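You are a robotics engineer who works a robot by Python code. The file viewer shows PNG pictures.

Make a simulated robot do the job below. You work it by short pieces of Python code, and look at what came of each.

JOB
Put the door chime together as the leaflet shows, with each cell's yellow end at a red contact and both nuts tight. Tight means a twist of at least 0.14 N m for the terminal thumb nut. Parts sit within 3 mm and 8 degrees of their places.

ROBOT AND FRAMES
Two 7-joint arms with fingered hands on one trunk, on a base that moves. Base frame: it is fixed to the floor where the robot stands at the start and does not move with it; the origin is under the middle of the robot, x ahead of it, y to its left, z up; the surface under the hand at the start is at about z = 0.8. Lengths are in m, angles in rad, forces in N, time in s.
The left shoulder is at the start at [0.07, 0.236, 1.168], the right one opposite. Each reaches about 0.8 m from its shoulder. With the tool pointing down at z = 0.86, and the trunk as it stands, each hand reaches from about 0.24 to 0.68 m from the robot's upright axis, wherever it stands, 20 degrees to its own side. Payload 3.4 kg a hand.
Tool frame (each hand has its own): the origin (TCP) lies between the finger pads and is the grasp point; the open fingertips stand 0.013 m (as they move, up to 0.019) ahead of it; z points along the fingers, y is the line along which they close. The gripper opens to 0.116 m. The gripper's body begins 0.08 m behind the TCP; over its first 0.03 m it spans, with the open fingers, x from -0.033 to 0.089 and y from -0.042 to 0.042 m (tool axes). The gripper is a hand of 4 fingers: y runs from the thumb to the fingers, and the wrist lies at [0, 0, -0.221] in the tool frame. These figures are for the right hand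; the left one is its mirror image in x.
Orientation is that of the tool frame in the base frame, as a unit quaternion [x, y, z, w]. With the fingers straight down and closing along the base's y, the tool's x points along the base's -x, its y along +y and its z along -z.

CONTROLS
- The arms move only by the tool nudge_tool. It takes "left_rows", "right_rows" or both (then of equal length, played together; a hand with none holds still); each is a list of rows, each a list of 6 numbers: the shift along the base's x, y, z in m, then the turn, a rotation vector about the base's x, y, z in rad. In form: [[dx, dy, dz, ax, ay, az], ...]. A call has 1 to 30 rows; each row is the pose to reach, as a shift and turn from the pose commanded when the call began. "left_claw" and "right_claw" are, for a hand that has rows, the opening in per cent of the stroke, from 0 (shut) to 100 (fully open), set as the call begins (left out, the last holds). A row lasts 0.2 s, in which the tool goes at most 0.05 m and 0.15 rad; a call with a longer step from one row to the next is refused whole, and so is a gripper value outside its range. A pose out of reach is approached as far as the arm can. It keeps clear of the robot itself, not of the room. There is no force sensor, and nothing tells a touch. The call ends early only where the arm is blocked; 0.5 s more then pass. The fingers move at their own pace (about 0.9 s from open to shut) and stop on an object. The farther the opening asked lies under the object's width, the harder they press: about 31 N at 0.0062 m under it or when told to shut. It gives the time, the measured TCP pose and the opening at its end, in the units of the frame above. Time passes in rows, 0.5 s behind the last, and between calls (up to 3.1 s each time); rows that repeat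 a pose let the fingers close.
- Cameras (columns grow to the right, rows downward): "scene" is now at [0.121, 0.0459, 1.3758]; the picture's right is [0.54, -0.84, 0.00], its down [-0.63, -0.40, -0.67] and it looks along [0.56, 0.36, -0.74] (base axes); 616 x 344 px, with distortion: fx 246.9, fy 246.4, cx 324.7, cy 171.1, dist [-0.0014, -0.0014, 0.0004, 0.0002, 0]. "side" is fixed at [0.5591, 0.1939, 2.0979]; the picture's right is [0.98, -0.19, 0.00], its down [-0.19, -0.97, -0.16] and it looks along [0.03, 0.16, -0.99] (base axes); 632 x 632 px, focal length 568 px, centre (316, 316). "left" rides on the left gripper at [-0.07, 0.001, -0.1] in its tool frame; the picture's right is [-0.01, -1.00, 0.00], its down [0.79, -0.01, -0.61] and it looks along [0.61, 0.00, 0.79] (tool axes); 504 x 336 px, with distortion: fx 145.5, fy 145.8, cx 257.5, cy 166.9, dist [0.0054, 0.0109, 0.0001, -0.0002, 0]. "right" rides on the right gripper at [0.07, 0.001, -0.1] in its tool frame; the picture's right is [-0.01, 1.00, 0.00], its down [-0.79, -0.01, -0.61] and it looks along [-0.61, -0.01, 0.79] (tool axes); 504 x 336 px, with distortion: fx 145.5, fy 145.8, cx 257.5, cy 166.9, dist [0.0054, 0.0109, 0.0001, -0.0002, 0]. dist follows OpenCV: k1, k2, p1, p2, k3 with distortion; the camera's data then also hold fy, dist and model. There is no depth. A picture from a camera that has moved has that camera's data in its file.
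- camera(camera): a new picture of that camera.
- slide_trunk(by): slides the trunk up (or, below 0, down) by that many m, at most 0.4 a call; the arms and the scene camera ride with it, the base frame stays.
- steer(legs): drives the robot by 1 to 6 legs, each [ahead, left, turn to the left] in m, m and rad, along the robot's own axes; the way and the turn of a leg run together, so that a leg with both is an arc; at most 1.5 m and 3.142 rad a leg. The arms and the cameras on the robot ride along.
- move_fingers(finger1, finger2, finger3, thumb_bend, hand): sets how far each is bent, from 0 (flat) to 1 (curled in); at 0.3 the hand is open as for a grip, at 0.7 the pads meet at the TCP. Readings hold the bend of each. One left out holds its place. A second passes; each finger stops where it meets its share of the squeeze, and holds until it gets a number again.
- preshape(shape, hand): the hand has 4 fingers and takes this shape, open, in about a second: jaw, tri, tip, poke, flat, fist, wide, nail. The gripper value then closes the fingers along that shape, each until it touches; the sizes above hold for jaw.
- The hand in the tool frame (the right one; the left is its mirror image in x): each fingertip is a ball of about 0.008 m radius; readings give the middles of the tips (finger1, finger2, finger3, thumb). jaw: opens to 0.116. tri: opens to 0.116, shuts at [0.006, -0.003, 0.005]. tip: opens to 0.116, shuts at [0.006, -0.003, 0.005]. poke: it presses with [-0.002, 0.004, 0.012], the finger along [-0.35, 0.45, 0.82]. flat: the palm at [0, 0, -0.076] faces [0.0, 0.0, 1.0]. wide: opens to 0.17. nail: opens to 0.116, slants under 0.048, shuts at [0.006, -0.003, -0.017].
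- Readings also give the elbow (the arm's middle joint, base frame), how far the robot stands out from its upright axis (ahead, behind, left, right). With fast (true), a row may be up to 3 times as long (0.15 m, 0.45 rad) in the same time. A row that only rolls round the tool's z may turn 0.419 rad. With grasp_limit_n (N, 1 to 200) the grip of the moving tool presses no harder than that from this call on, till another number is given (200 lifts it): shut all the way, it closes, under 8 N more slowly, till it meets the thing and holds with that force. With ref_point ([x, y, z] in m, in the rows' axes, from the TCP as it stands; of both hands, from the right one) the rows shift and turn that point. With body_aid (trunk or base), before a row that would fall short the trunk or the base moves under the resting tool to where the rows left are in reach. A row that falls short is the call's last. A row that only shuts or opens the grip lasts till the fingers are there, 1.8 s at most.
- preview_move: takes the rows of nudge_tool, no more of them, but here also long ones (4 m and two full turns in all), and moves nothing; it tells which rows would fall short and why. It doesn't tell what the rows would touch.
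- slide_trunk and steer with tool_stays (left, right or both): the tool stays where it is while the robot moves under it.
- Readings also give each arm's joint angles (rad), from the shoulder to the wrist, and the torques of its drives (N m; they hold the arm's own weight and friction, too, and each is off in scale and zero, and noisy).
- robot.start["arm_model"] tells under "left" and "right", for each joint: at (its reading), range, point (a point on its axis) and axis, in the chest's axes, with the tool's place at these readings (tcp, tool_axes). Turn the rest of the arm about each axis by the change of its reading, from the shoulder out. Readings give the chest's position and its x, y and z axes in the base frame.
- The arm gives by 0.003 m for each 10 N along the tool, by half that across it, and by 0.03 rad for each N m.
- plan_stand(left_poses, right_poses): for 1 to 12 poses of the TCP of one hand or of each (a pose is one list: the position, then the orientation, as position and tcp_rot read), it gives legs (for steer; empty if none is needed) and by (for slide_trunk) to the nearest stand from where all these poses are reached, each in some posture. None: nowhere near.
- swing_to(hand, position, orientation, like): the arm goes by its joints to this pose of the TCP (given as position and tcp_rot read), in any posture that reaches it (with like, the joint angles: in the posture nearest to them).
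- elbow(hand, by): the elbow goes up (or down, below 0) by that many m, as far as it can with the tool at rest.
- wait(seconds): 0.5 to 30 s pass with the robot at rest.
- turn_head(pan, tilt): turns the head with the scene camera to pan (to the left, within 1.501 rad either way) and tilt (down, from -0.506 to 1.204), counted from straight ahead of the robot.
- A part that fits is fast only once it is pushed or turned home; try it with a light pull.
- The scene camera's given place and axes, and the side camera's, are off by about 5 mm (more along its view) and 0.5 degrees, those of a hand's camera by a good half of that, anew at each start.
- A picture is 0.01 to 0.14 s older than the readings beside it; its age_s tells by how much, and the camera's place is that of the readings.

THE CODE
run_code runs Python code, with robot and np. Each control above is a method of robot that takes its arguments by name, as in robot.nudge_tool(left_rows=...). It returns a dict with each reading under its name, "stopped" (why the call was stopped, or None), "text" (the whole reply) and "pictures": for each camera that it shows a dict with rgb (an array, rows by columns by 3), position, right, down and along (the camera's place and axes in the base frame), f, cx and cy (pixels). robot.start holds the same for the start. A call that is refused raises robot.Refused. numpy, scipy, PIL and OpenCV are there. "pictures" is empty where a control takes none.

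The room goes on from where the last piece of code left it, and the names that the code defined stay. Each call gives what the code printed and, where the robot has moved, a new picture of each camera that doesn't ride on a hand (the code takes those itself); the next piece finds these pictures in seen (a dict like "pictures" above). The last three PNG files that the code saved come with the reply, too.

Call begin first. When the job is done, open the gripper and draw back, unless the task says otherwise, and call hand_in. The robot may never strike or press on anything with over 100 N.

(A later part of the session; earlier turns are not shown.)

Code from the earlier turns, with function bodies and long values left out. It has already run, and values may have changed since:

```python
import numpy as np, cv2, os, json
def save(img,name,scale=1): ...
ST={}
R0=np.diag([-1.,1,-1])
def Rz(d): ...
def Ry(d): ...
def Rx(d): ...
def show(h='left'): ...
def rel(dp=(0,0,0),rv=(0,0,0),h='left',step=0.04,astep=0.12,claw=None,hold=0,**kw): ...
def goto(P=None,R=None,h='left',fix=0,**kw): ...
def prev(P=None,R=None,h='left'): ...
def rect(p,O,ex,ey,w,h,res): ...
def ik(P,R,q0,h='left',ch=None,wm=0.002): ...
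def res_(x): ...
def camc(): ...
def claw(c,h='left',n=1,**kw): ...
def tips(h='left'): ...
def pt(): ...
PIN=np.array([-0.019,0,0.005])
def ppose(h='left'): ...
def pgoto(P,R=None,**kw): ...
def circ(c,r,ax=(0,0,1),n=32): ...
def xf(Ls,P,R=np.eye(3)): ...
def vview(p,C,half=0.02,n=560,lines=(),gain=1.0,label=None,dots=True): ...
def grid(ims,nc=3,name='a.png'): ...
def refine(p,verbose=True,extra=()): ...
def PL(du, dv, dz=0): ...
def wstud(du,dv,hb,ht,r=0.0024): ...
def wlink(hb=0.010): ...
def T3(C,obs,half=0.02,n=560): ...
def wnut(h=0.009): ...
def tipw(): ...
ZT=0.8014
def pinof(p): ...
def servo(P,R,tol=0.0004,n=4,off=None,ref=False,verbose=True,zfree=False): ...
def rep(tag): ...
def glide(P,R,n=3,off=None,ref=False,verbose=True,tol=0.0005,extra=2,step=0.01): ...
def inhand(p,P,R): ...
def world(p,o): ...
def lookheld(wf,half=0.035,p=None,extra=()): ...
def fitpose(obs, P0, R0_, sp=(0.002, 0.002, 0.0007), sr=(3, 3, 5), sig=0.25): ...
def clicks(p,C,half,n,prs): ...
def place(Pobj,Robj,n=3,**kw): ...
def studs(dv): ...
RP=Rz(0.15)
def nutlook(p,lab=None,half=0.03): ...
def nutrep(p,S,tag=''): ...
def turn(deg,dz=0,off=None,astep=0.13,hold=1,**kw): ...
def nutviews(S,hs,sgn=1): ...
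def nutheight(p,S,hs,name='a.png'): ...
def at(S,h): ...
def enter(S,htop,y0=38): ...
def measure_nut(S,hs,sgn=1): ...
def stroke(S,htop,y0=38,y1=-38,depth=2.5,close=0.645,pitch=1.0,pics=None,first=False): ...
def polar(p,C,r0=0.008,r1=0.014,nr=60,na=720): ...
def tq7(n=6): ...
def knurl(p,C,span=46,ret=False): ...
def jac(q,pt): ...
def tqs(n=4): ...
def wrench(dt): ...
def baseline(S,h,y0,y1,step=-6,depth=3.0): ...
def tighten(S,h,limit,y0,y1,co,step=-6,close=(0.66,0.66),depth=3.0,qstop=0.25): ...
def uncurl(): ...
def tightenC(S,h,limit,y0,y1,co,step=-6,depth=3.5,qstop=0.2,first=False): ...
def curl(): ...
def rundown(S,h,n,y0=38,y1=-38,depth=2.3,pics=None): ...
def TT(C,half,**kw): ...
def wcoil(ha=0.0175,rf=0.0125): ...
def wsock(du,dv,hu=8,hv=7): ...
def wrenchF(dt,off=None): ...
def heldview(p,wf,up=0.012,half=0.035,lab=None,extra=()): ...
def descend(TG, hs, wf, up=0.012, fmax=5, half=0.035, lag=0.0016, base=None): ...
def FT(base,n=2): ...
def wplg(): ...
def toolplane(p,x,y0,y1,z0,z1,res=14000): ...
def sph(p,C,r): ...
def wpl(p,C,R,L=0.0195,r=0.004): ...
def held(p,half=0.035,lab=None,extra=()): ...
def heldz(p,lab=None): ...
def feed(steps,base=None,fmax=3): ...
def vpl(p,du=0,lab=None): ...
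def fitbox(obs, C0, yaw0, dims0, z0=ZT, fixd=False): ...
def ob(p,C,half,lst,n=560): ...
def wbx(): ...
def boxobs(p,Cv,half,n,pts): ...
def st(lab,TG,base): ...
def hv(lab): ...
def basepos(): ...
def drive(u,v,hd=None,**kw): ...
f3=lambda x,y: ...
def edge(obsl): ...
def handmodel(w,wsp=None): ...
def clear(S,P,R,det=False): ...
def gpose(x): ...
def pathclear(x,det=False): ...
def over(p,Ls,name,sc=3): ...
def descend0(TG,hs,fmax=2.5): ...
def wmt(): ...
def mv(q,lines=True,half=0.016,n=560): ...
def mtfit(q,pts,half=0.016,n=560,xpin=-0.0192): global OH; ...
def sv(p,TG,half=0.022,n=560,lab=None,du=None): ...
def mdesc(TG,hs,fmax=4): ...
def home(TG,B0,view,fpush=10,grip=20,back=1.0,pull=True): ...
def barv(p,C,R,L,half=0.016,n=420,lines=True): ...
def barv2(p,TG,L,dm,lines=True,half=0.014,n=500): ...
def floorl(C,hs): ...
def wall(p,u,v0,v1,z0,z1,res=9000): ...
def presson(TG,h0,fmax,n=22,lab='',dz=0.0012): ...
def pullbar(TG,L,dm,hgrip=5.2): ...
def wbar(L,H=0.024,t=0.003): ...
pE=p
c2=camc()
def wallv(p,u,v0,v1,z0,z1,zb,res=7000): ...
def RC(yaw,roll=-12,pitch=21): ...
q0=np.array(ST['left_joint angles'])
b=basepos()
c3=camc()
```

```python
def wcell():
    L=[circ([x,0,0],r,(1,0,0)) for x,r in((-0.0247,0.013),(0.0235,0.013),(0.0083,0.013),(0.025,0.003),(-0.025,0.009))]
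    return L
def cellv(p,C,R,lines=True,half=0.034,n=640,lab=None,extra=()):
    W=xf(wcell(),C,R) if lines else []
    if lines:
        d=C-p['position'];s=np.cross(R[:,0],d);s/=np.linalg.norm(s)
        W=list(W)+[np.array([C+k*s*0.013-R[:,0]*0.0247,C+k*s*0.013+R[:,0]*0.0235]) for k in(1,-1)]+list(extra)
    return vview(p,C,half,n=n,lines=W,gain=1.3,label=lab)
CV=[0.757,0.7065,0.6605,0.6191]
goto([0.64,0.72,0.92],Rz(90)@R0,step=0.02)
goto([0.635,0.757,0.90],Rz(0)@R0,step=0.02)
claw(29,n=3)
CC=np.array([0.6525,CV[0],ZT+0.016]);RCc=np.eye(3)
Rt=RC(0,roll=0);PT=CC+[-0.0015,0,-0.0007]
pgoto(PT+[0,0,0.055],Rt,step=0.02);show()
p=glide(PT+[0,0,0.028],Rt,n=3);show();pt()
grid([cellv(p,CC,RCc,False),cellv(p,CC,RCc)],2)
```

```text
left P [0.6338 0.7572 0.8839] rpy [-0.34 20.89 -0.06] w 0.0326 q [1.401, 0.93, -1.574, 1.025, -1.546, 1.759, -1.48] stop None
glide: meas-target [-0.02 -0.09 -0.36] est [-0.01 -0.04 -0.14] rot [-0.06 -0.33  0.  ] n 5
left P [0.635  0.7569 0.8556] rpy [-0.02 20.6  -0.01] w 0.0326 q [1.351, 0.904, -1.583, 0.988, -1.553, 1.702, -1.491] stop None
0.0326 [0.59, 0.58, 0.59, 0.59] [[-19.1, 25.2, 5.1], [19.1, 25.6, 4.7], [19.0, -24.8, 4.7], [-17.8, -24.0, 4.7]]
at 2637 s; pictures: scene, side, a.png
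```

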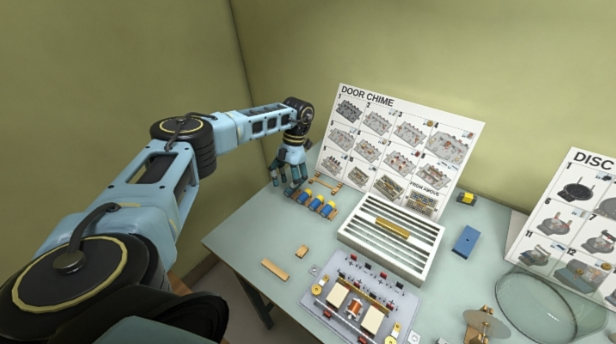

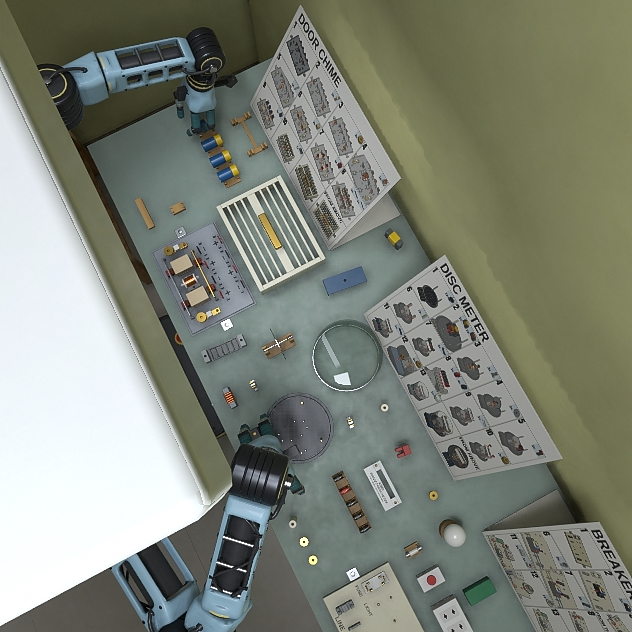

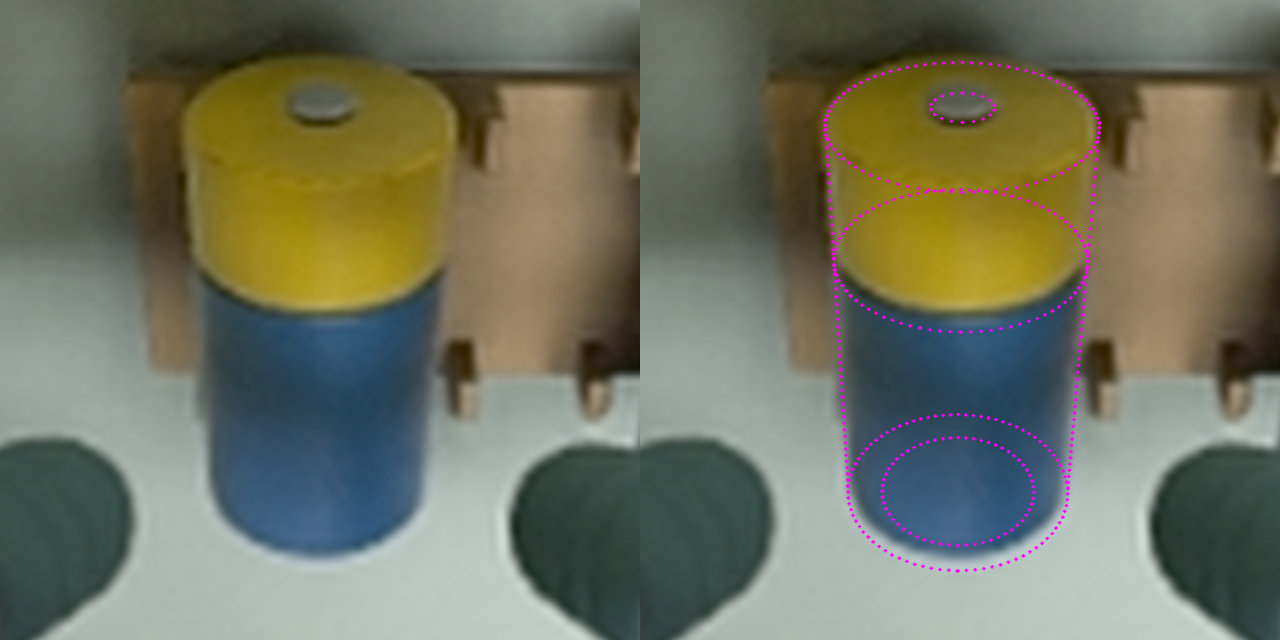

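```python
CC=np.array([0.6532,CV[0],ZT+0.016]);PT=CC+[-0.0015,0,-0.0007]
p=glide(PT+[0,0,0.008],Rt,n=3)
p=glide(PT,Rt,n=2)
ims=[cellv(p,CC,RCc)]
claw(0,n=5,grasp_limit_n=6);pt()
claw(0,n=2,grasp_limit_n=16);pt()
p=camc();OH=inhand(p,CC,RCc);print(OH)
ims.append(cellv(p,*world(p,OH)))
rel([0,0,0.012],step=0.003,hold=1);pt()
p=camc();ims.append(cellv(p,*world(p,OH)))
ims.append(cellv(p,*world(p,OH),lines=False))
grid(ims,2)
```

```text
glide: meas-target [ 0.46 -0.62 -0.64] est [ 0.18 -0.25 -0.26] rot [ 0.05 -0.04  0.05] n 4
glide: meas-target [ 0.77 -0.32  0.55] est [ 0.31 -0.13  0.22] rot [-0.12 -0.03  0.11] n 4
0.0128 [0.63, 0.71, 0.71, 0.63] [[-18.6, 19.0, 4.8], [19.4, 5.9, 3.9], [19.5, -6.4, 3.6], [-17.7, -18.8, 4.9]]
0.0132 [0.63, 0.71, 0.72, 0.63] [[-19.0, 18.3, 4.2], [19.3, 4.2, 4.1], [19.3, -5.4, 3.8], [-17.8, -16.8, 4.1]]
(array([-0.0195, -0.0005,  0.0039]), array([[-0.9337, -0.0005,  0.358 ],
       [-0.001 ,  1.    , -0.0012],
       [-0.358 , -0.0014, -0.9337]]))
0.0133 [0.63, 0.71, 0.72, 0.63] [[-19.0, 18.3, 4.2], [19.3, 4.2, 4.1], [19.3, -5.4, 3.8], [-17.8, -16.8, 4.1]]
at 2646 s; pictures: scene, side, a.png
```

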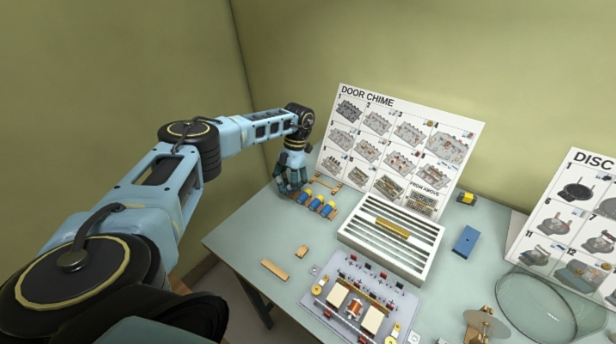

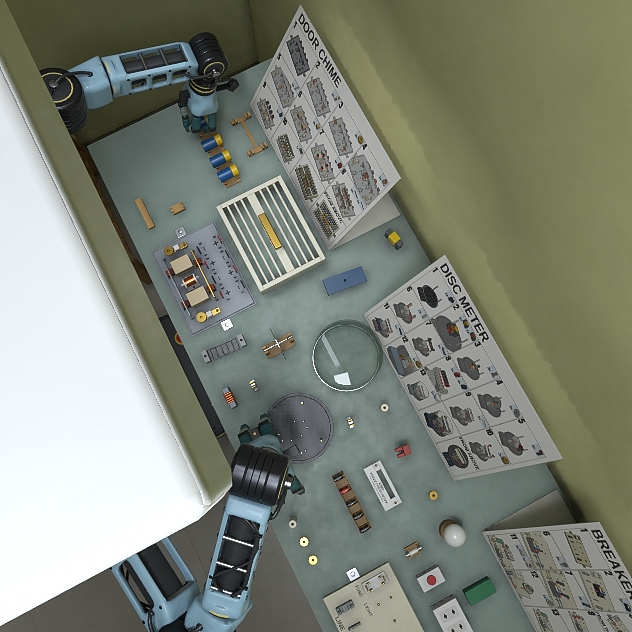

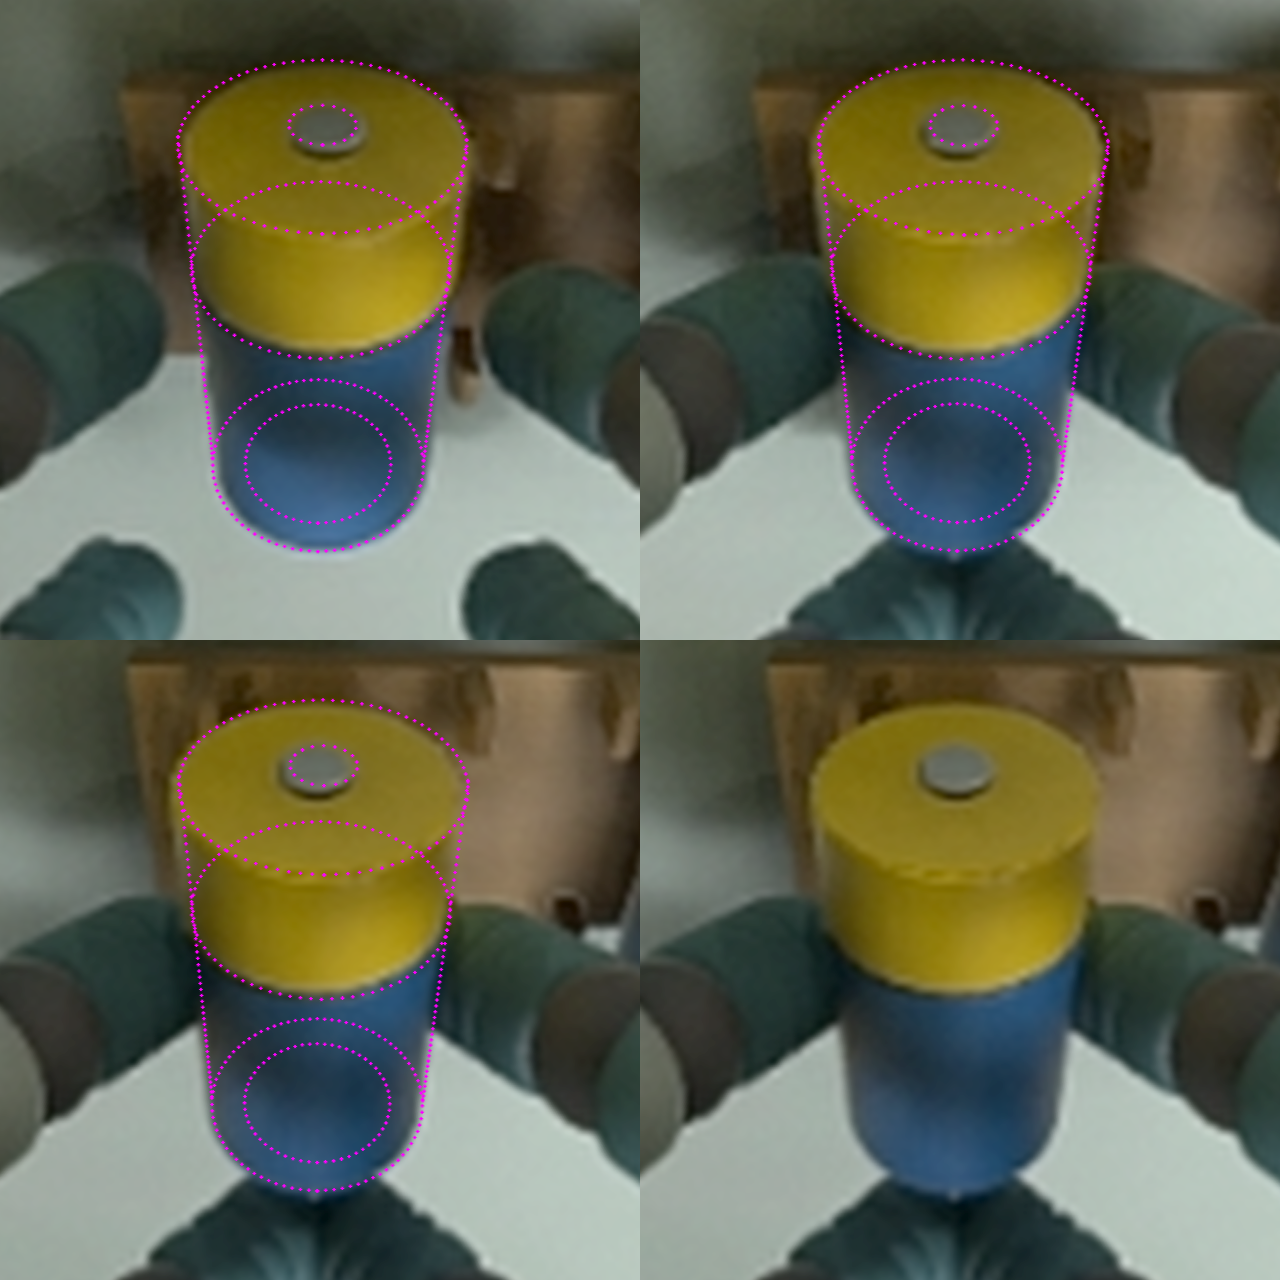

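```python
OH=(OH[0]+np.array([0,0.0005,0])-0.0004*OH[1][:,0],OH[1])
def carry(yaw0,vslot,roll):
    rel([0,0,0.03],step=0.01);P,R=ppose()
    pgoto([0.62,0.66,0.925],RC(yaw0,0),step=0.02)
    drive(0.06,0.24,0)
    if yaw0==0:
        pgoto([0.55,0.57,0.925],RC(90,0,10),step=0.02)
    R=RC(180,roll)
    prev(np.array([0.538,vslot,0.90])-R@PIN,R)
    pgoto([0.538,vslot,0.90],R,step=0.02);show();pt()
SV=[PL(76.3,d,0)[1] for d in(60,20,-20,-60)];print(SV)
carry(0,SV[3],0)
TGC=PL(76.3,-60,13);RTG=RP@Rz(180)
p=place(TGC+[0,0,0.040],RTG,n=3,ref=True);show()
over(p,xf(wcell(),TGC,RTG),'b.png')
grid([cellv(p,*world(p,OH)),cellv(p,TGC,RTG,lines=False)],2)
```

```text
[np.float64(0.4803995470880691), np.float64(0.4403996841658297), np.float64(0.4003998212435903), np.float64(0.3603999583213509)]
base [0.057 0.239 0.188] None
every row is in reach
left fingertips at the last pose, as now bent (base frame): [[0.418, 0.482, 0.9], [0.448, 0.505, 0.915], [0.445, 0.514, 0.915], [0.408, 0.516, 0.901]]
left P [0.5546 0.3607 0.9114] rpy [   0.06   20.84 -179.75] w 0.0131 q [1.374, 0.74, -1.522, 1.967, -2.084, 1.426, 2.826] stop None
0.0131 [0.63, 0.71, 0.72, 0.63] [[-19.0, 18.3, 4.2], [19.3, 4.2, 4.1], [19.3, -5.4, 3.8], [-17.5, -17.5, 3.2]]
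glide: meas-target [0.18 0.06 0.14] est [0.07 0.03 0.06] rot [-0.11  0.14 -0.18] n 3
left P [0.5543 0.3617 0.871 ] rpy [   0.06   20.84 -179.75] w 0.0131 q [1.3, 0.73, -1.564, 1.937, -2.171, 1.361, 2.841] stop None
at 2661 s; pictures: scene, side, b.png, a.png
```

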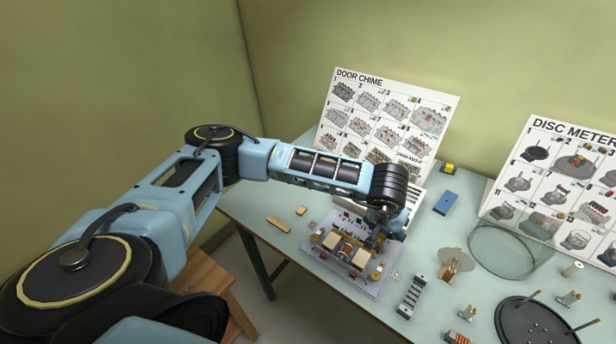

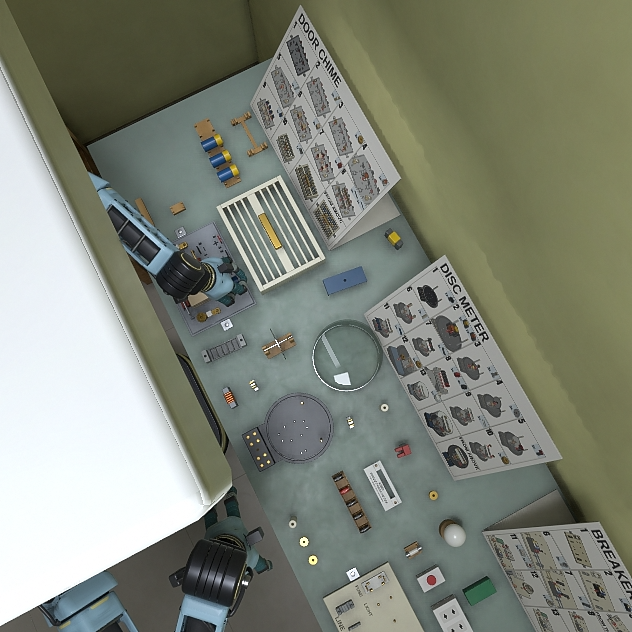

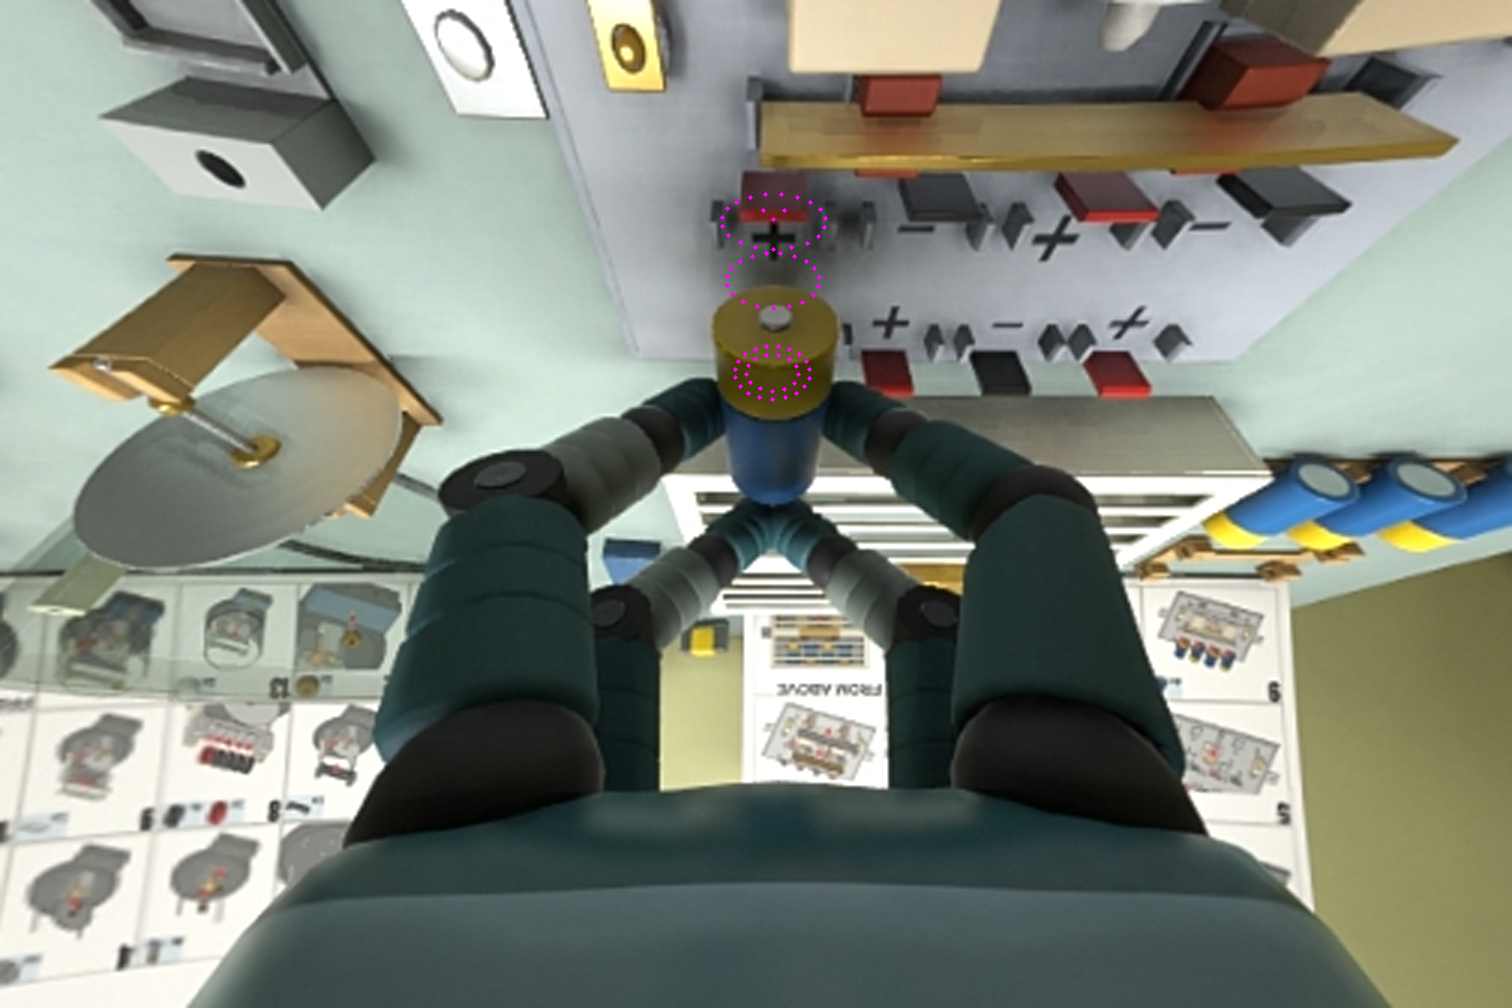

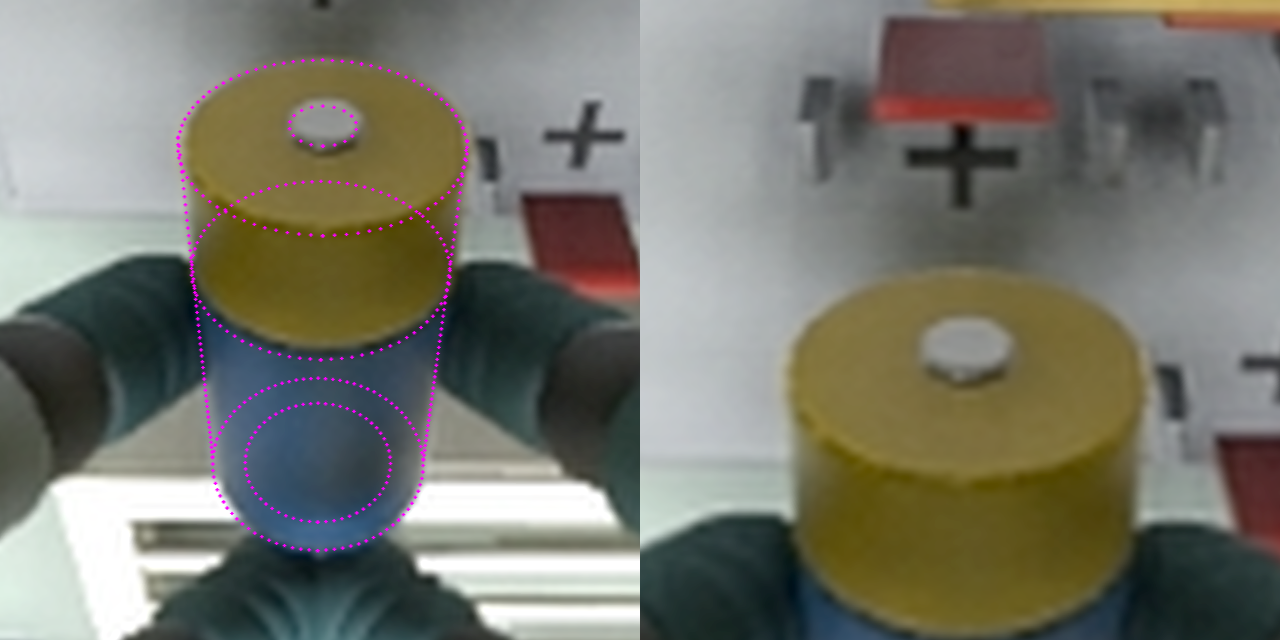

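```python
def wcon(dv,uf=50.3,ur=102.3,h=18,t=2.6,w=16):
    L=[]
    for a,b in((uf-t,uf),(ur,ur+t)):
        L+=[np.array([PL(x,dv+y,z) for x,y,z in pts]) for pts in([(a,-w/2,h),(a,w/2,h),(b,w/2,h),(b,-w/2,h),(a,-w/2,h)],)]
    return L
W=sum([wcon(d) for d in(60,20,-20,-60)],[])
ims=[]
for q in(p,pE):
    for C in(PL(49,-60,16),PL(49,-20,16),PL(103.6,-20,16),PL(103.6,20,16)):
        ims.append(vview(q,C,0.013,n=400,lines=W,gain=1.3))
grid(ims,4)
```

```text
at 2661 s; pictures: a.png
```

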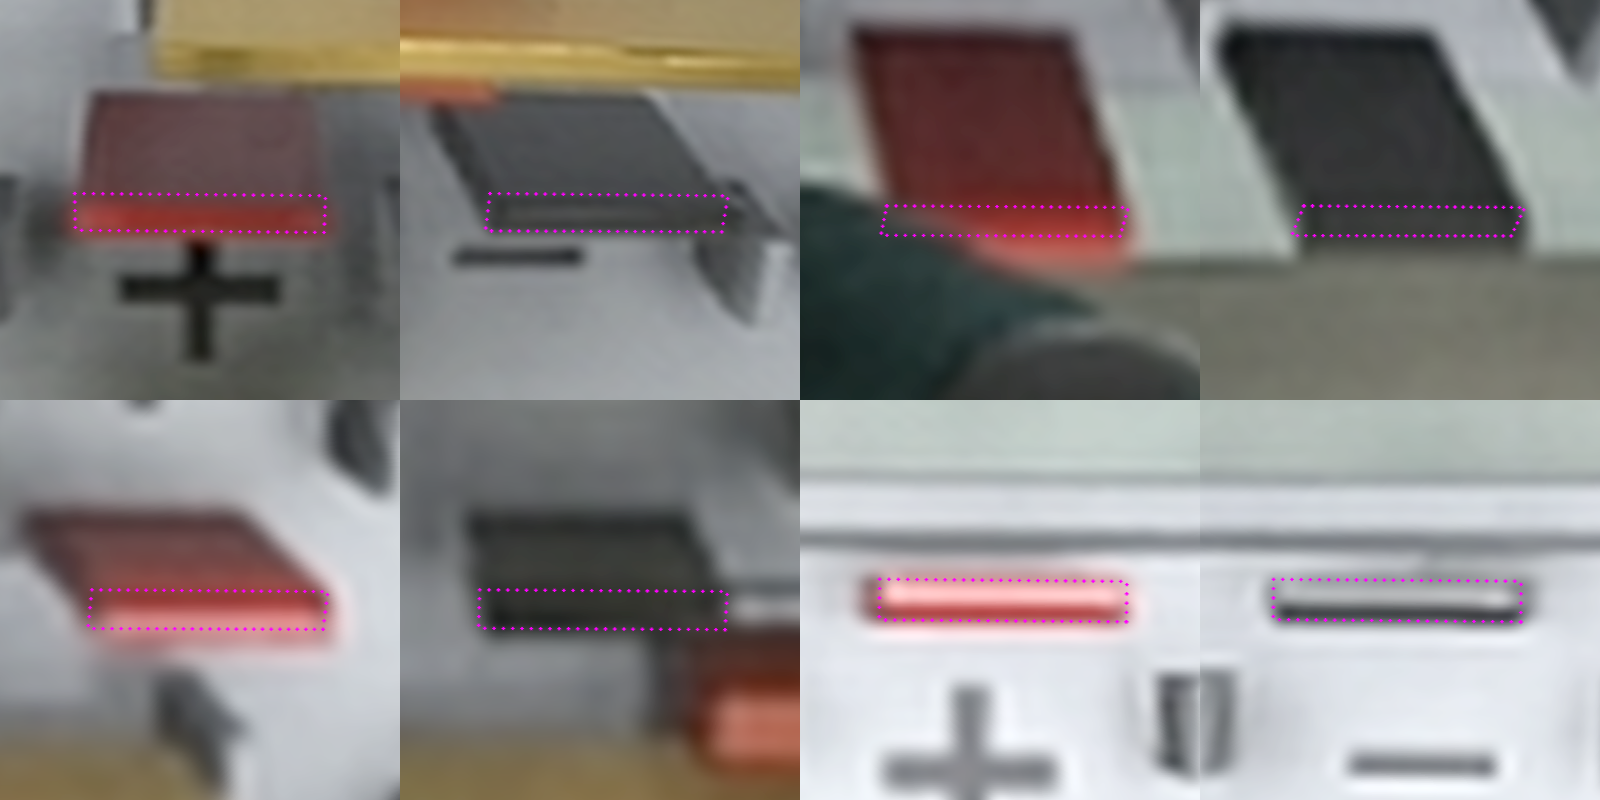

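```python
def cdesc(TG,RTG,ref=True,fmax=4.0):
    p=place(TG+[0,0,0.024],RTG,n=3,ref=ref)
    B=tqs(3);ims=[cellv(p,*world(p,OH),n=520,lab=24)]
    h=24
    for k in range(16):
        d=3 if h>5 else 1
        p0=refine(camc(),False) if ref else camc()
        e=(world(p0,OH)[0]-TG)[:2];e=np.clip(-0.4*e,-0.0003,0.0003)
        rel([e[0],e[1],-d/1000],hold=1,step=0.002);h-=d
        F=FT(B);p=refine(camc(),False) if ref else camc();C,Rr=world(p,OH)
        print('h',h,((C-TG)*1000).round(2),'F',F.round(1),(tips()[[0,3]]*1000).round(1).tolist())
        if h in(15,9): ims.append(cellv(p,C,Rr,n=520,lab=h))
        if -F[2]>fmax: break
    ims.append(cellv(p,C,Rr,n=520,lab=h))
    return p,B,ims
p,B0,ims=cdesc(TGC,RTG)
grid(ims,2)
```

```text
glide: meas-target [0.07 0.26 0.06] est [0.03 0.1  0.03] rot [ 0.14 -0.1   0.17] n 3
h 21 [ 0.72  0.39 20.27] F [-0.1  0.1  0.1] [[-19.4, 17.2, 5.0], [-17.5, -17.5, 3.2]]
h 18 [ 0.18 -0.26 17.75] F [ 0.1  0.  -0.2] [[-19.4, 17.2, 5.0], [-17.5, -17.5, 3.2]]
h 15 [ 0.77 -0.11 15.15] F [-0.1  0.2  0.3] [[-19.4, 17.2, 5.0], [-17.5, -17.5, 3.2]]
h 12 [-0.64 -0.13 12.57] F [-0.2  0.   0.8] [[-19.4, 17.2, 5.0], [-17.5, -17.5, 3.2]]
h 9 [-0.28  0.    9.08] F [-0.6 -0.1 -0. ] [[-19.4, 17.2, 5.0], [-17.5, -17.5, 3.2]]
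h 6 [0.4  0.06 5.78] F [-2.5 -0.4 -1.5] [[-19.4, 17.2, 5.0], [-17.5, -17.5, 3.2]]
h 3 [ 0.43 -0.46  2.47] F [-2.5 -0.5 -0.5] [[-19.4, 17.2, 5.0], [-18.4, -16.9, 5.2]]
h 2 [ 0.46 -0.05  1.67] F [-3.4  0.1 -0.8] [[-19.4, 17.2, 5.0], [-18.4, -16.9, 5.2]]
h 1 [0.61 0.09 1.07] F [-3.1  0.1 -1.8] [[-19.4, 17.2, 5.0], [-18.4, -16.9, 5.2]]
h 0 [0.44 0.05 0.15] F [-3.3  0.3 -1.3] [[-19.4, 17.2, 5.0], [-18.4, -16.9, 5.2]]
h -1 [ 0.19 -0.04 -0.42] F [-5.1 -0.3 -2.8] [[-19.4, 17.2, 5.0], [-18.4, -16.9, 5.2]]
h -2 [ 0.08  1.19 -0.53] F [-3.9 -0.1 -3.6] [[-19.4, 17.2, 5.0], [-18.4, -16.9, 5.2]]
h -3 [-0.06 -0.47 -1.04] F [-4.1 -1.6 -4. ] [[-19.4, 17.2, 5.0], [-17.5, -18.2, 5.4]]
at 2685 s; pictures: scene, side, a.png
```

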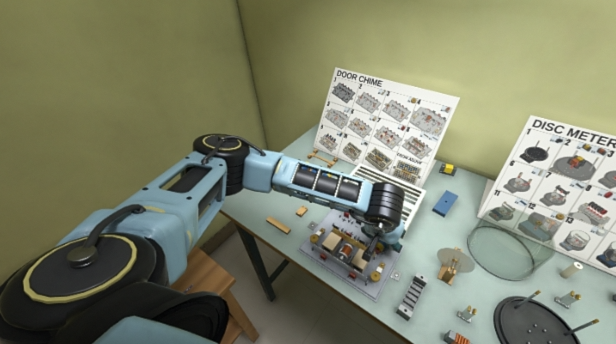

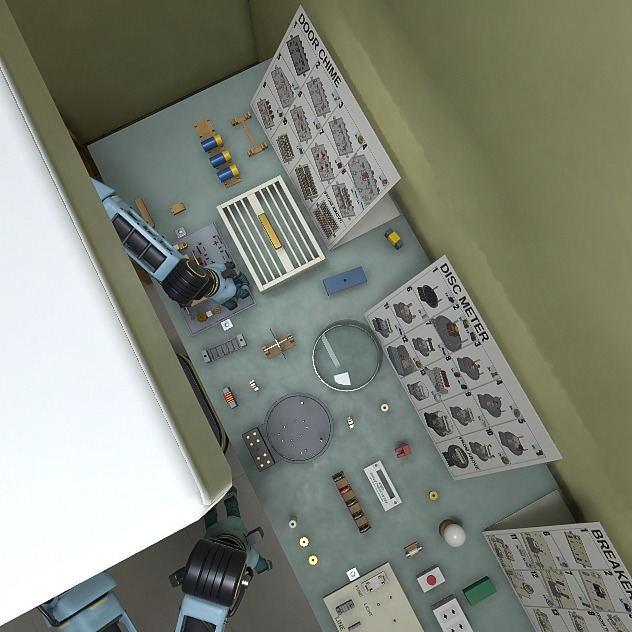

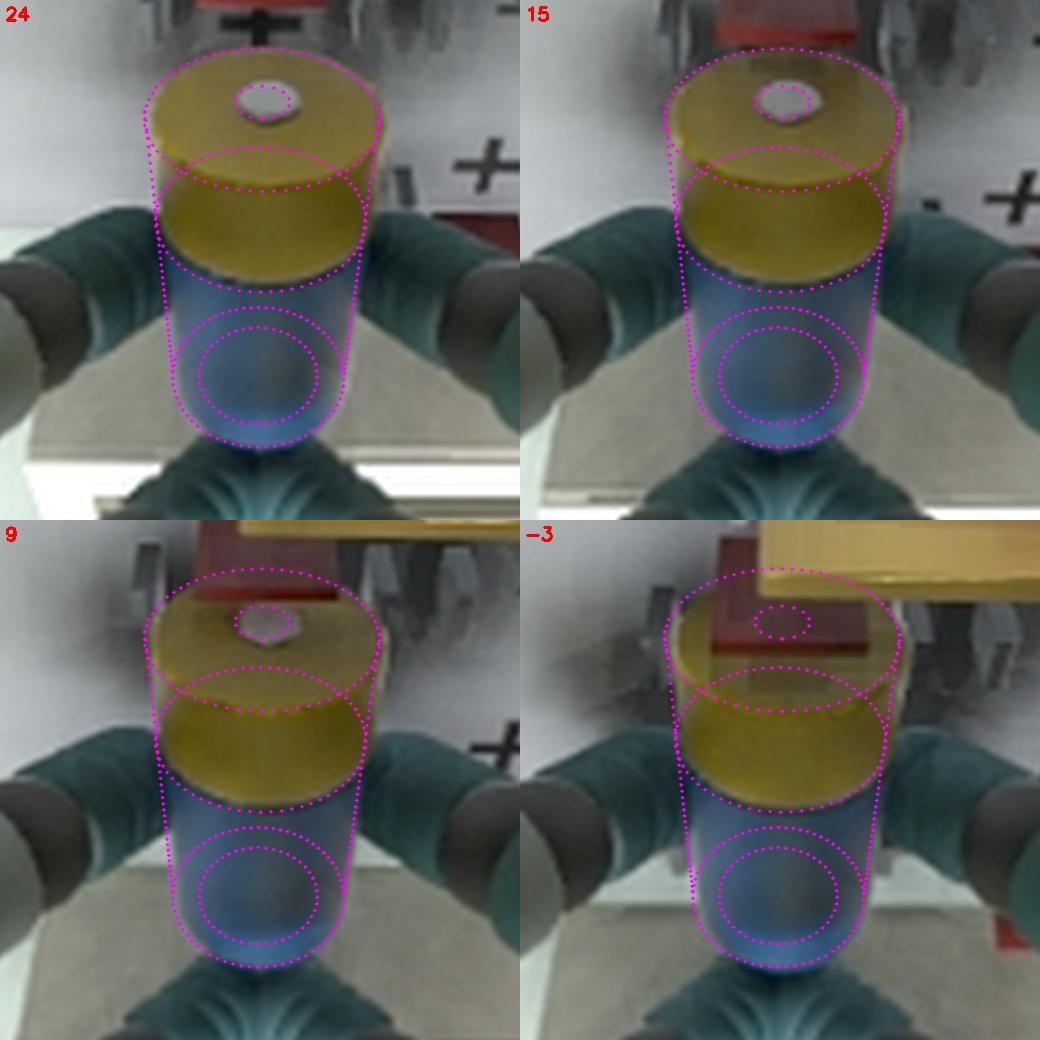

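```python
def cst(lab,TG,B,ref=True):
    F=FT(B);p=refine(camc(),False) if ref else camc();C,Rr=world(p,OH)
    print(lab,((C-TG)*1000).round(2),'F',F.round(1),(tips()[[0,3]]*1000).round(1).tolist());return p,F,C-TG
rel([0.0012,0.0002,0],hold=1,step=0.002);p,F,e=cst('side',TGC,B0)
claw(0,n=2,grasp_limit_n=22)
for k in range(7):
    rel([0,0,-0.0012],step=0.001,hold=1);p,F,e=cst('push%d'%k,TGC,B0)
    if -F[2]>11:break
ims=[cellv(p,*world(p,OH),n=520,lab='push')]
for k in range(10):
    rel([0,0,0.0012],step=0.002,hold=1);p,F,e=cst('up%d'%k,TGC,B0)
    if F[2]>3.5 or e[2]>0.0012:break
ims.append(cellv(p,*world(p,OH),n=520,lab='pull'))
grid(ims,2)
```

```text
side [ 0.3  -0.13 -1.22] F [-0.8 -0.6 -4.2] [[-19.4, 17.2, 5.0], [-17.5, -18.2, 5.4]]
push0 [ 0.78  0.38 -0.81] F [-0.6 -0.7 -6.2] [[-19.4, 17.2, 5.0], [-18.1, -17.9, 3.9]]
push1 [ 0.41  0.02 -1.87] F [-1.8 -1.7 -8.5] [[-19.4, 17.2, 5.0], [-18.1, -17.9, 3.9]]
push2 [ 0.3  -0.18 -1.96] F [ -2.6  -1.9 -10.8] [[-19.4, 17.2, 5.0], [-18.1, -17.9, 3.9]]
push3 [ 0.48 -0.25 -2.5 ] F [ -2.5  -2.3 -13.1] [[-19.4, 17.2, 5.0], [-18.1, -17.9, 3.9]]
up0 [ 0.25 -0.21 -2.38] F [ -2.5  -2.1 -11. ] [[-19.4, 17.2, 5.0], [-18.1, -17.9, 3.9]]
up1 [ 0.12 -0.19 -2.18] F [-2.1 -1.9 -9.5] [[-19.4, 17.2, 5.0], [-18.1, -17.9, 3.9]]
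up2 [ 0.14 -0.2  -2.02] F [-2.3 -1.7 -6.6] [[-19.4, 17.2, 5.0], [-18.1, -17.9, 3.9]]
up3 [ 0.23 -0.21 -1.9 ] F [-2.3 -1.5 -4.2] [[-19.4, 17.2, 5.0], [-18.1, -17.9, 3.9]]
up4 [ 0.39 -0.28 -1.51] F [-2.4 -1.1 -2.4] [[-19.4, 17.2, 5.0], [-18.1, -17.9, 3.9]]
up5 [ 0.67 -0.28 -1.32] F [-2.1 -0.7 -0.1] [[-19.4, 17.2, 5.0], [-18.1, -17.9, 3.9]]
up6 [ 0.49 -0.35 -0.46] F [-2.3 -0.1  1.2] [[-19.4, 17.2, 5.0], [-18.1, -17.9, 3.9]]
up7 [ 0.37 -0.89  1.63] F [-1.  -0.1  0.3] [[-19.4, 17.2, 5.0], [-18.1, -17.9, 3.9]]
at 2701 s; pictures: scene, side, a.png
```

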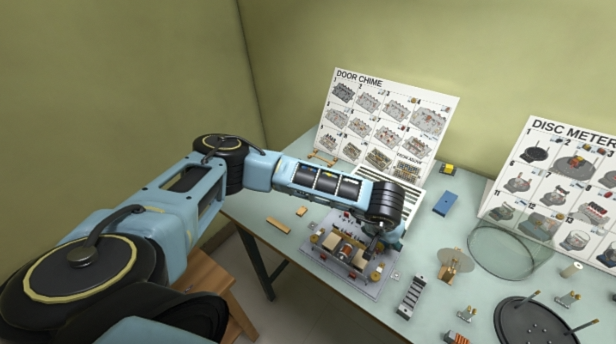

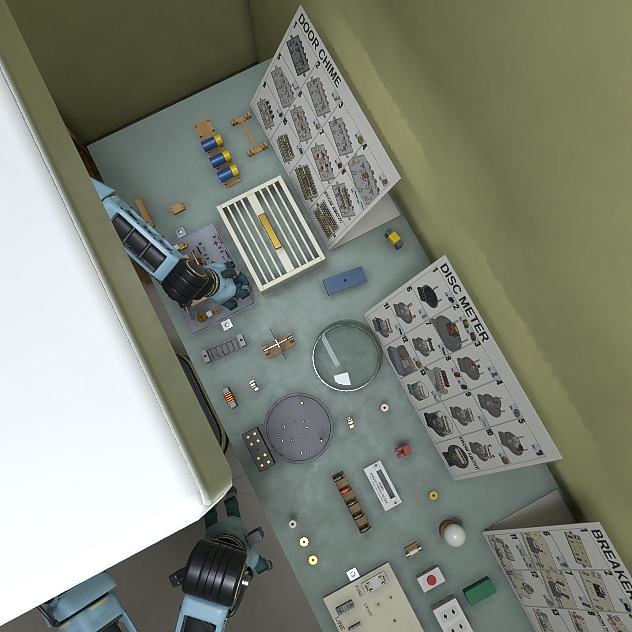

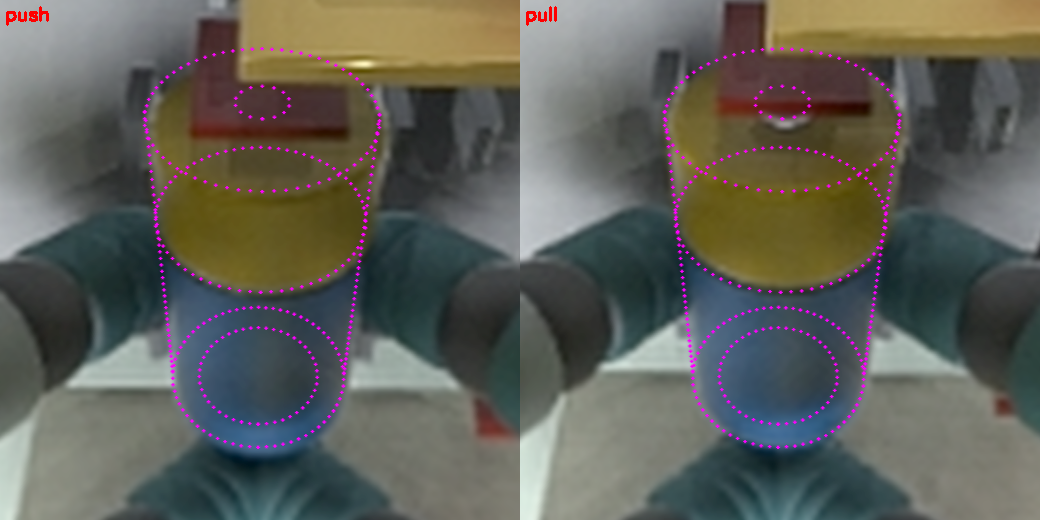

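```python
rel([0.0003,0.0003,-0.001],hold=1,step=0.002)
for k in range(7):
    rel([0,0,-0.001],hold=1,step=0.002);p,F,e=cst('down%d'%k,TGC,B0)
    if -F[2]>3: break
rel([0,0,0.0008],hold=1,step=0.002)
claw(0,n=2,grasp_limit_n=8)
claw(26,n=5);pt()
p=refine(camc(),False);ims=[cellv(p,TGC,RTG,n=520,lab='open')]
rel([0,0,0.016],hold=1,step=0.003)
rel([0,0,0.025],hold=1,step=0.008)
p=refine(camc());ims.append(cellv(p,TGC,RTG,n=520,lab='up'))
grid(ims,2)
over(p,[],'b.png')
```

```text
down0 [ 0.89 -0.37  0.3 ] F [-0.  -0.1  0.1] [[-19.4, 17.2, 5.0], [-18.1, -17.9, 3.9]]
down1 [ 0.35 -1.05 -1.06] F [-0.2 -0.1 -0.7] [[-19.4, 17.2, 5.0], [-18.1, -17.9, 3.9]]
down2 [ 0.37 -0.61 -1.1 ] F [-0.8  0.9 -1.9] [[-19.4, 17.2, 5.0], [-18.1, -17.9, 3.9]]
down3 [ 0.54 -0.37 -1.34] F [-0.4  0.5 -4.4] [[-19.4, 17.2, 5.0], [-18.1, -17.9, 3.9]]
0.0313 [0.59, 0.6, 0.6, 0.59] [[-19.0, 23.7, 4.8], [19.0, 23.5, 3.3], [18.7, -23.4, 4.3], [-17.8, -23.1, 4.2]]
refine 1 [ 0.02 -1.54 -0.12] [-0.04 -0.   -0.  ]
at 2712 s; pictures: scene, side, a.png, b.png
```

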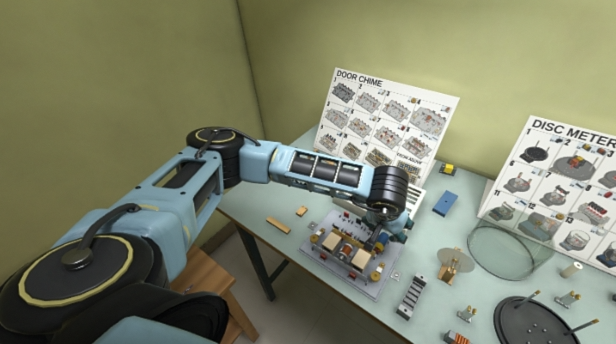

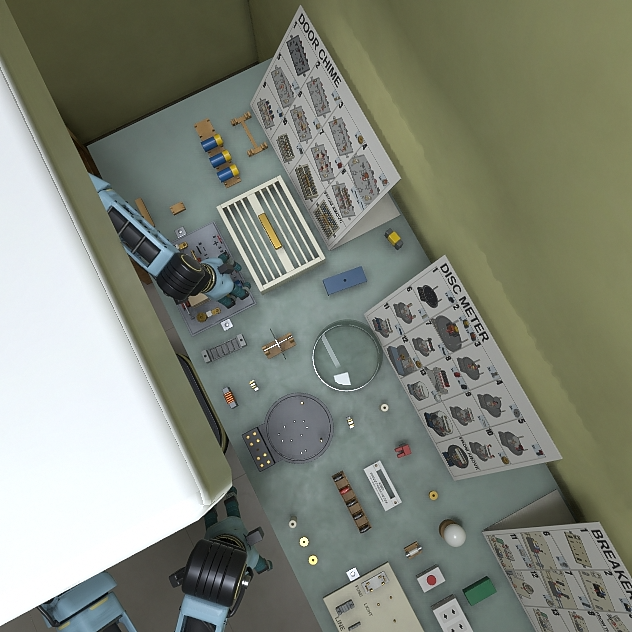

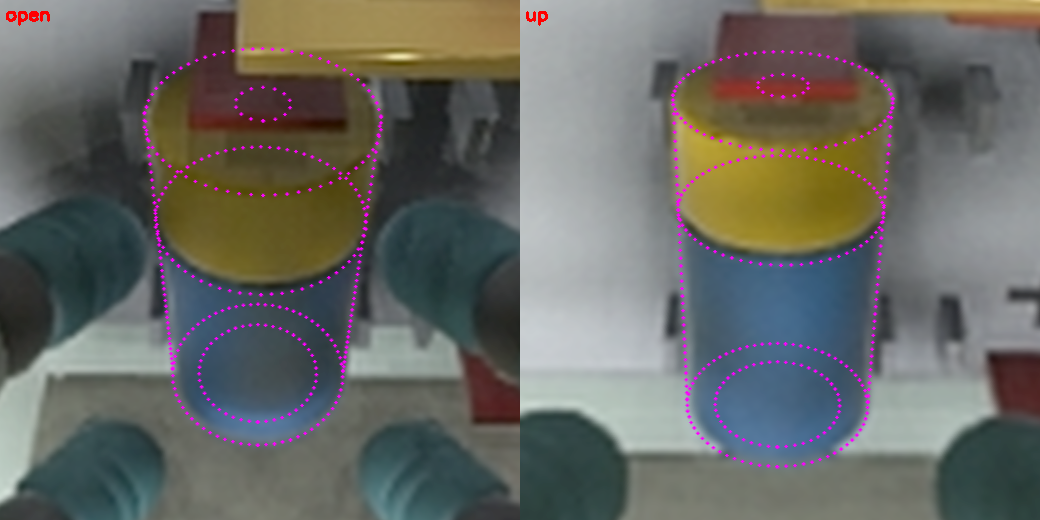

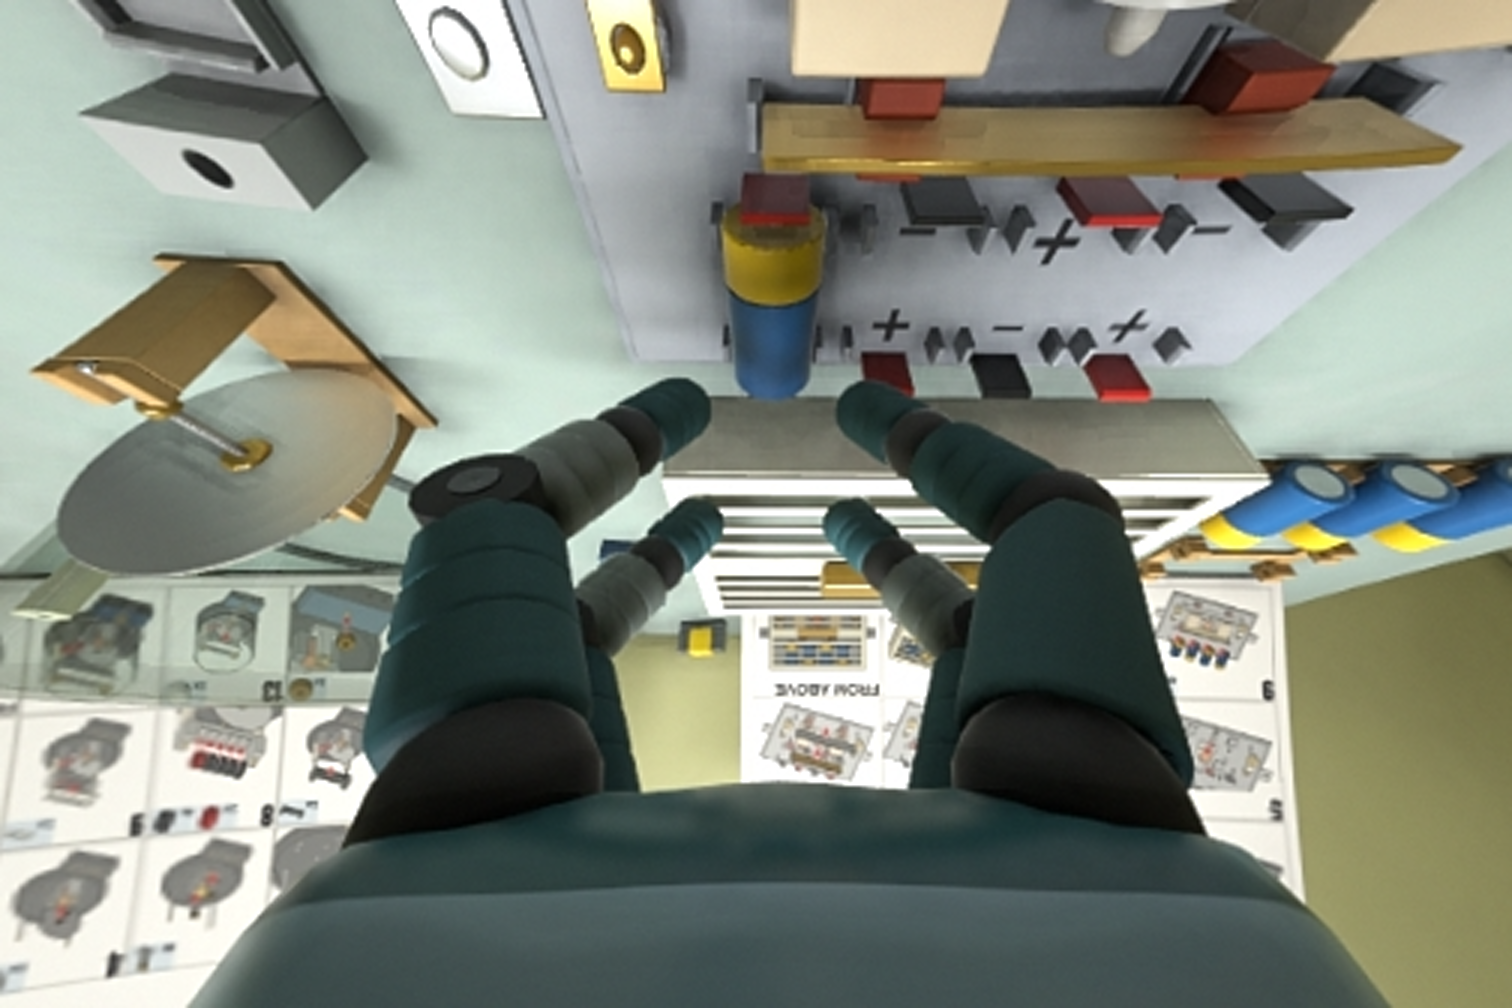

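```python
pgoto([0.54,0.40,0.915],RC(180,0),step=0.02)
Rt=RC(180,-12)
CC=np.array([0.6532,CV[1],ZT+0.016])
def ptc(CC,Rt,yaw): # pinch target
    return CC+[0.0015 if yaw==180 else -0.0015,0,-0.0004]
PT=ptc(CC,Rt,180)
prev(PT+[0,0,0.09]-Rt@PIN,Rt)
pgoto(PT+[0,0,0.09],Rt,step=0.025);show()
claw(26,n=3)
p=glide(PT+[0,0,0.030],Rt,n=4,step=0.015);show();pt()
grid([cellv(p,CC,RCc,False),cellv(p,CC,RCc)],2)
over(p,[],'b.png')
```

```text
every row is in reach
left fingertips at the last pose, as now bent (base frame): [[0.433, 0.841, 0.912], [0.466, 0.855, 0.926], [0.453, 0.898, 0.917], [0.421, 0.885, 0.903]]
left P [0.6708 0.7087 0.9171] rpy [  12.42   20.56 -175.39] w 0.0313 q [1.318, 1.011, -1.311, 0.929, -1.461, 1.18, 1.459] stop None
glide: meas-target [ 0.29  0.53 -0.53] est [ 0.12  0.21 -0.21] rot [-0.18 -0.17  0.15] n 4
left P [0.6717 0.7098 0.8572] rpy [  12.98   20.69 -175.14] w 0.0313 q [1.203, 0.953, -1.304, 0.827, -1.417, 1.07, 1.37] stop None
0.0313 [0.59, 0.6, 0.6, 0.59] [[-19.0, 23.7, 4.8], [19.0, 23.5, 3.3], [18.7, -23.4, 4.3], [-17.8, -23.1, 4.2]]
at 2722 s; pictures: scene, side, a.png, b.png
```

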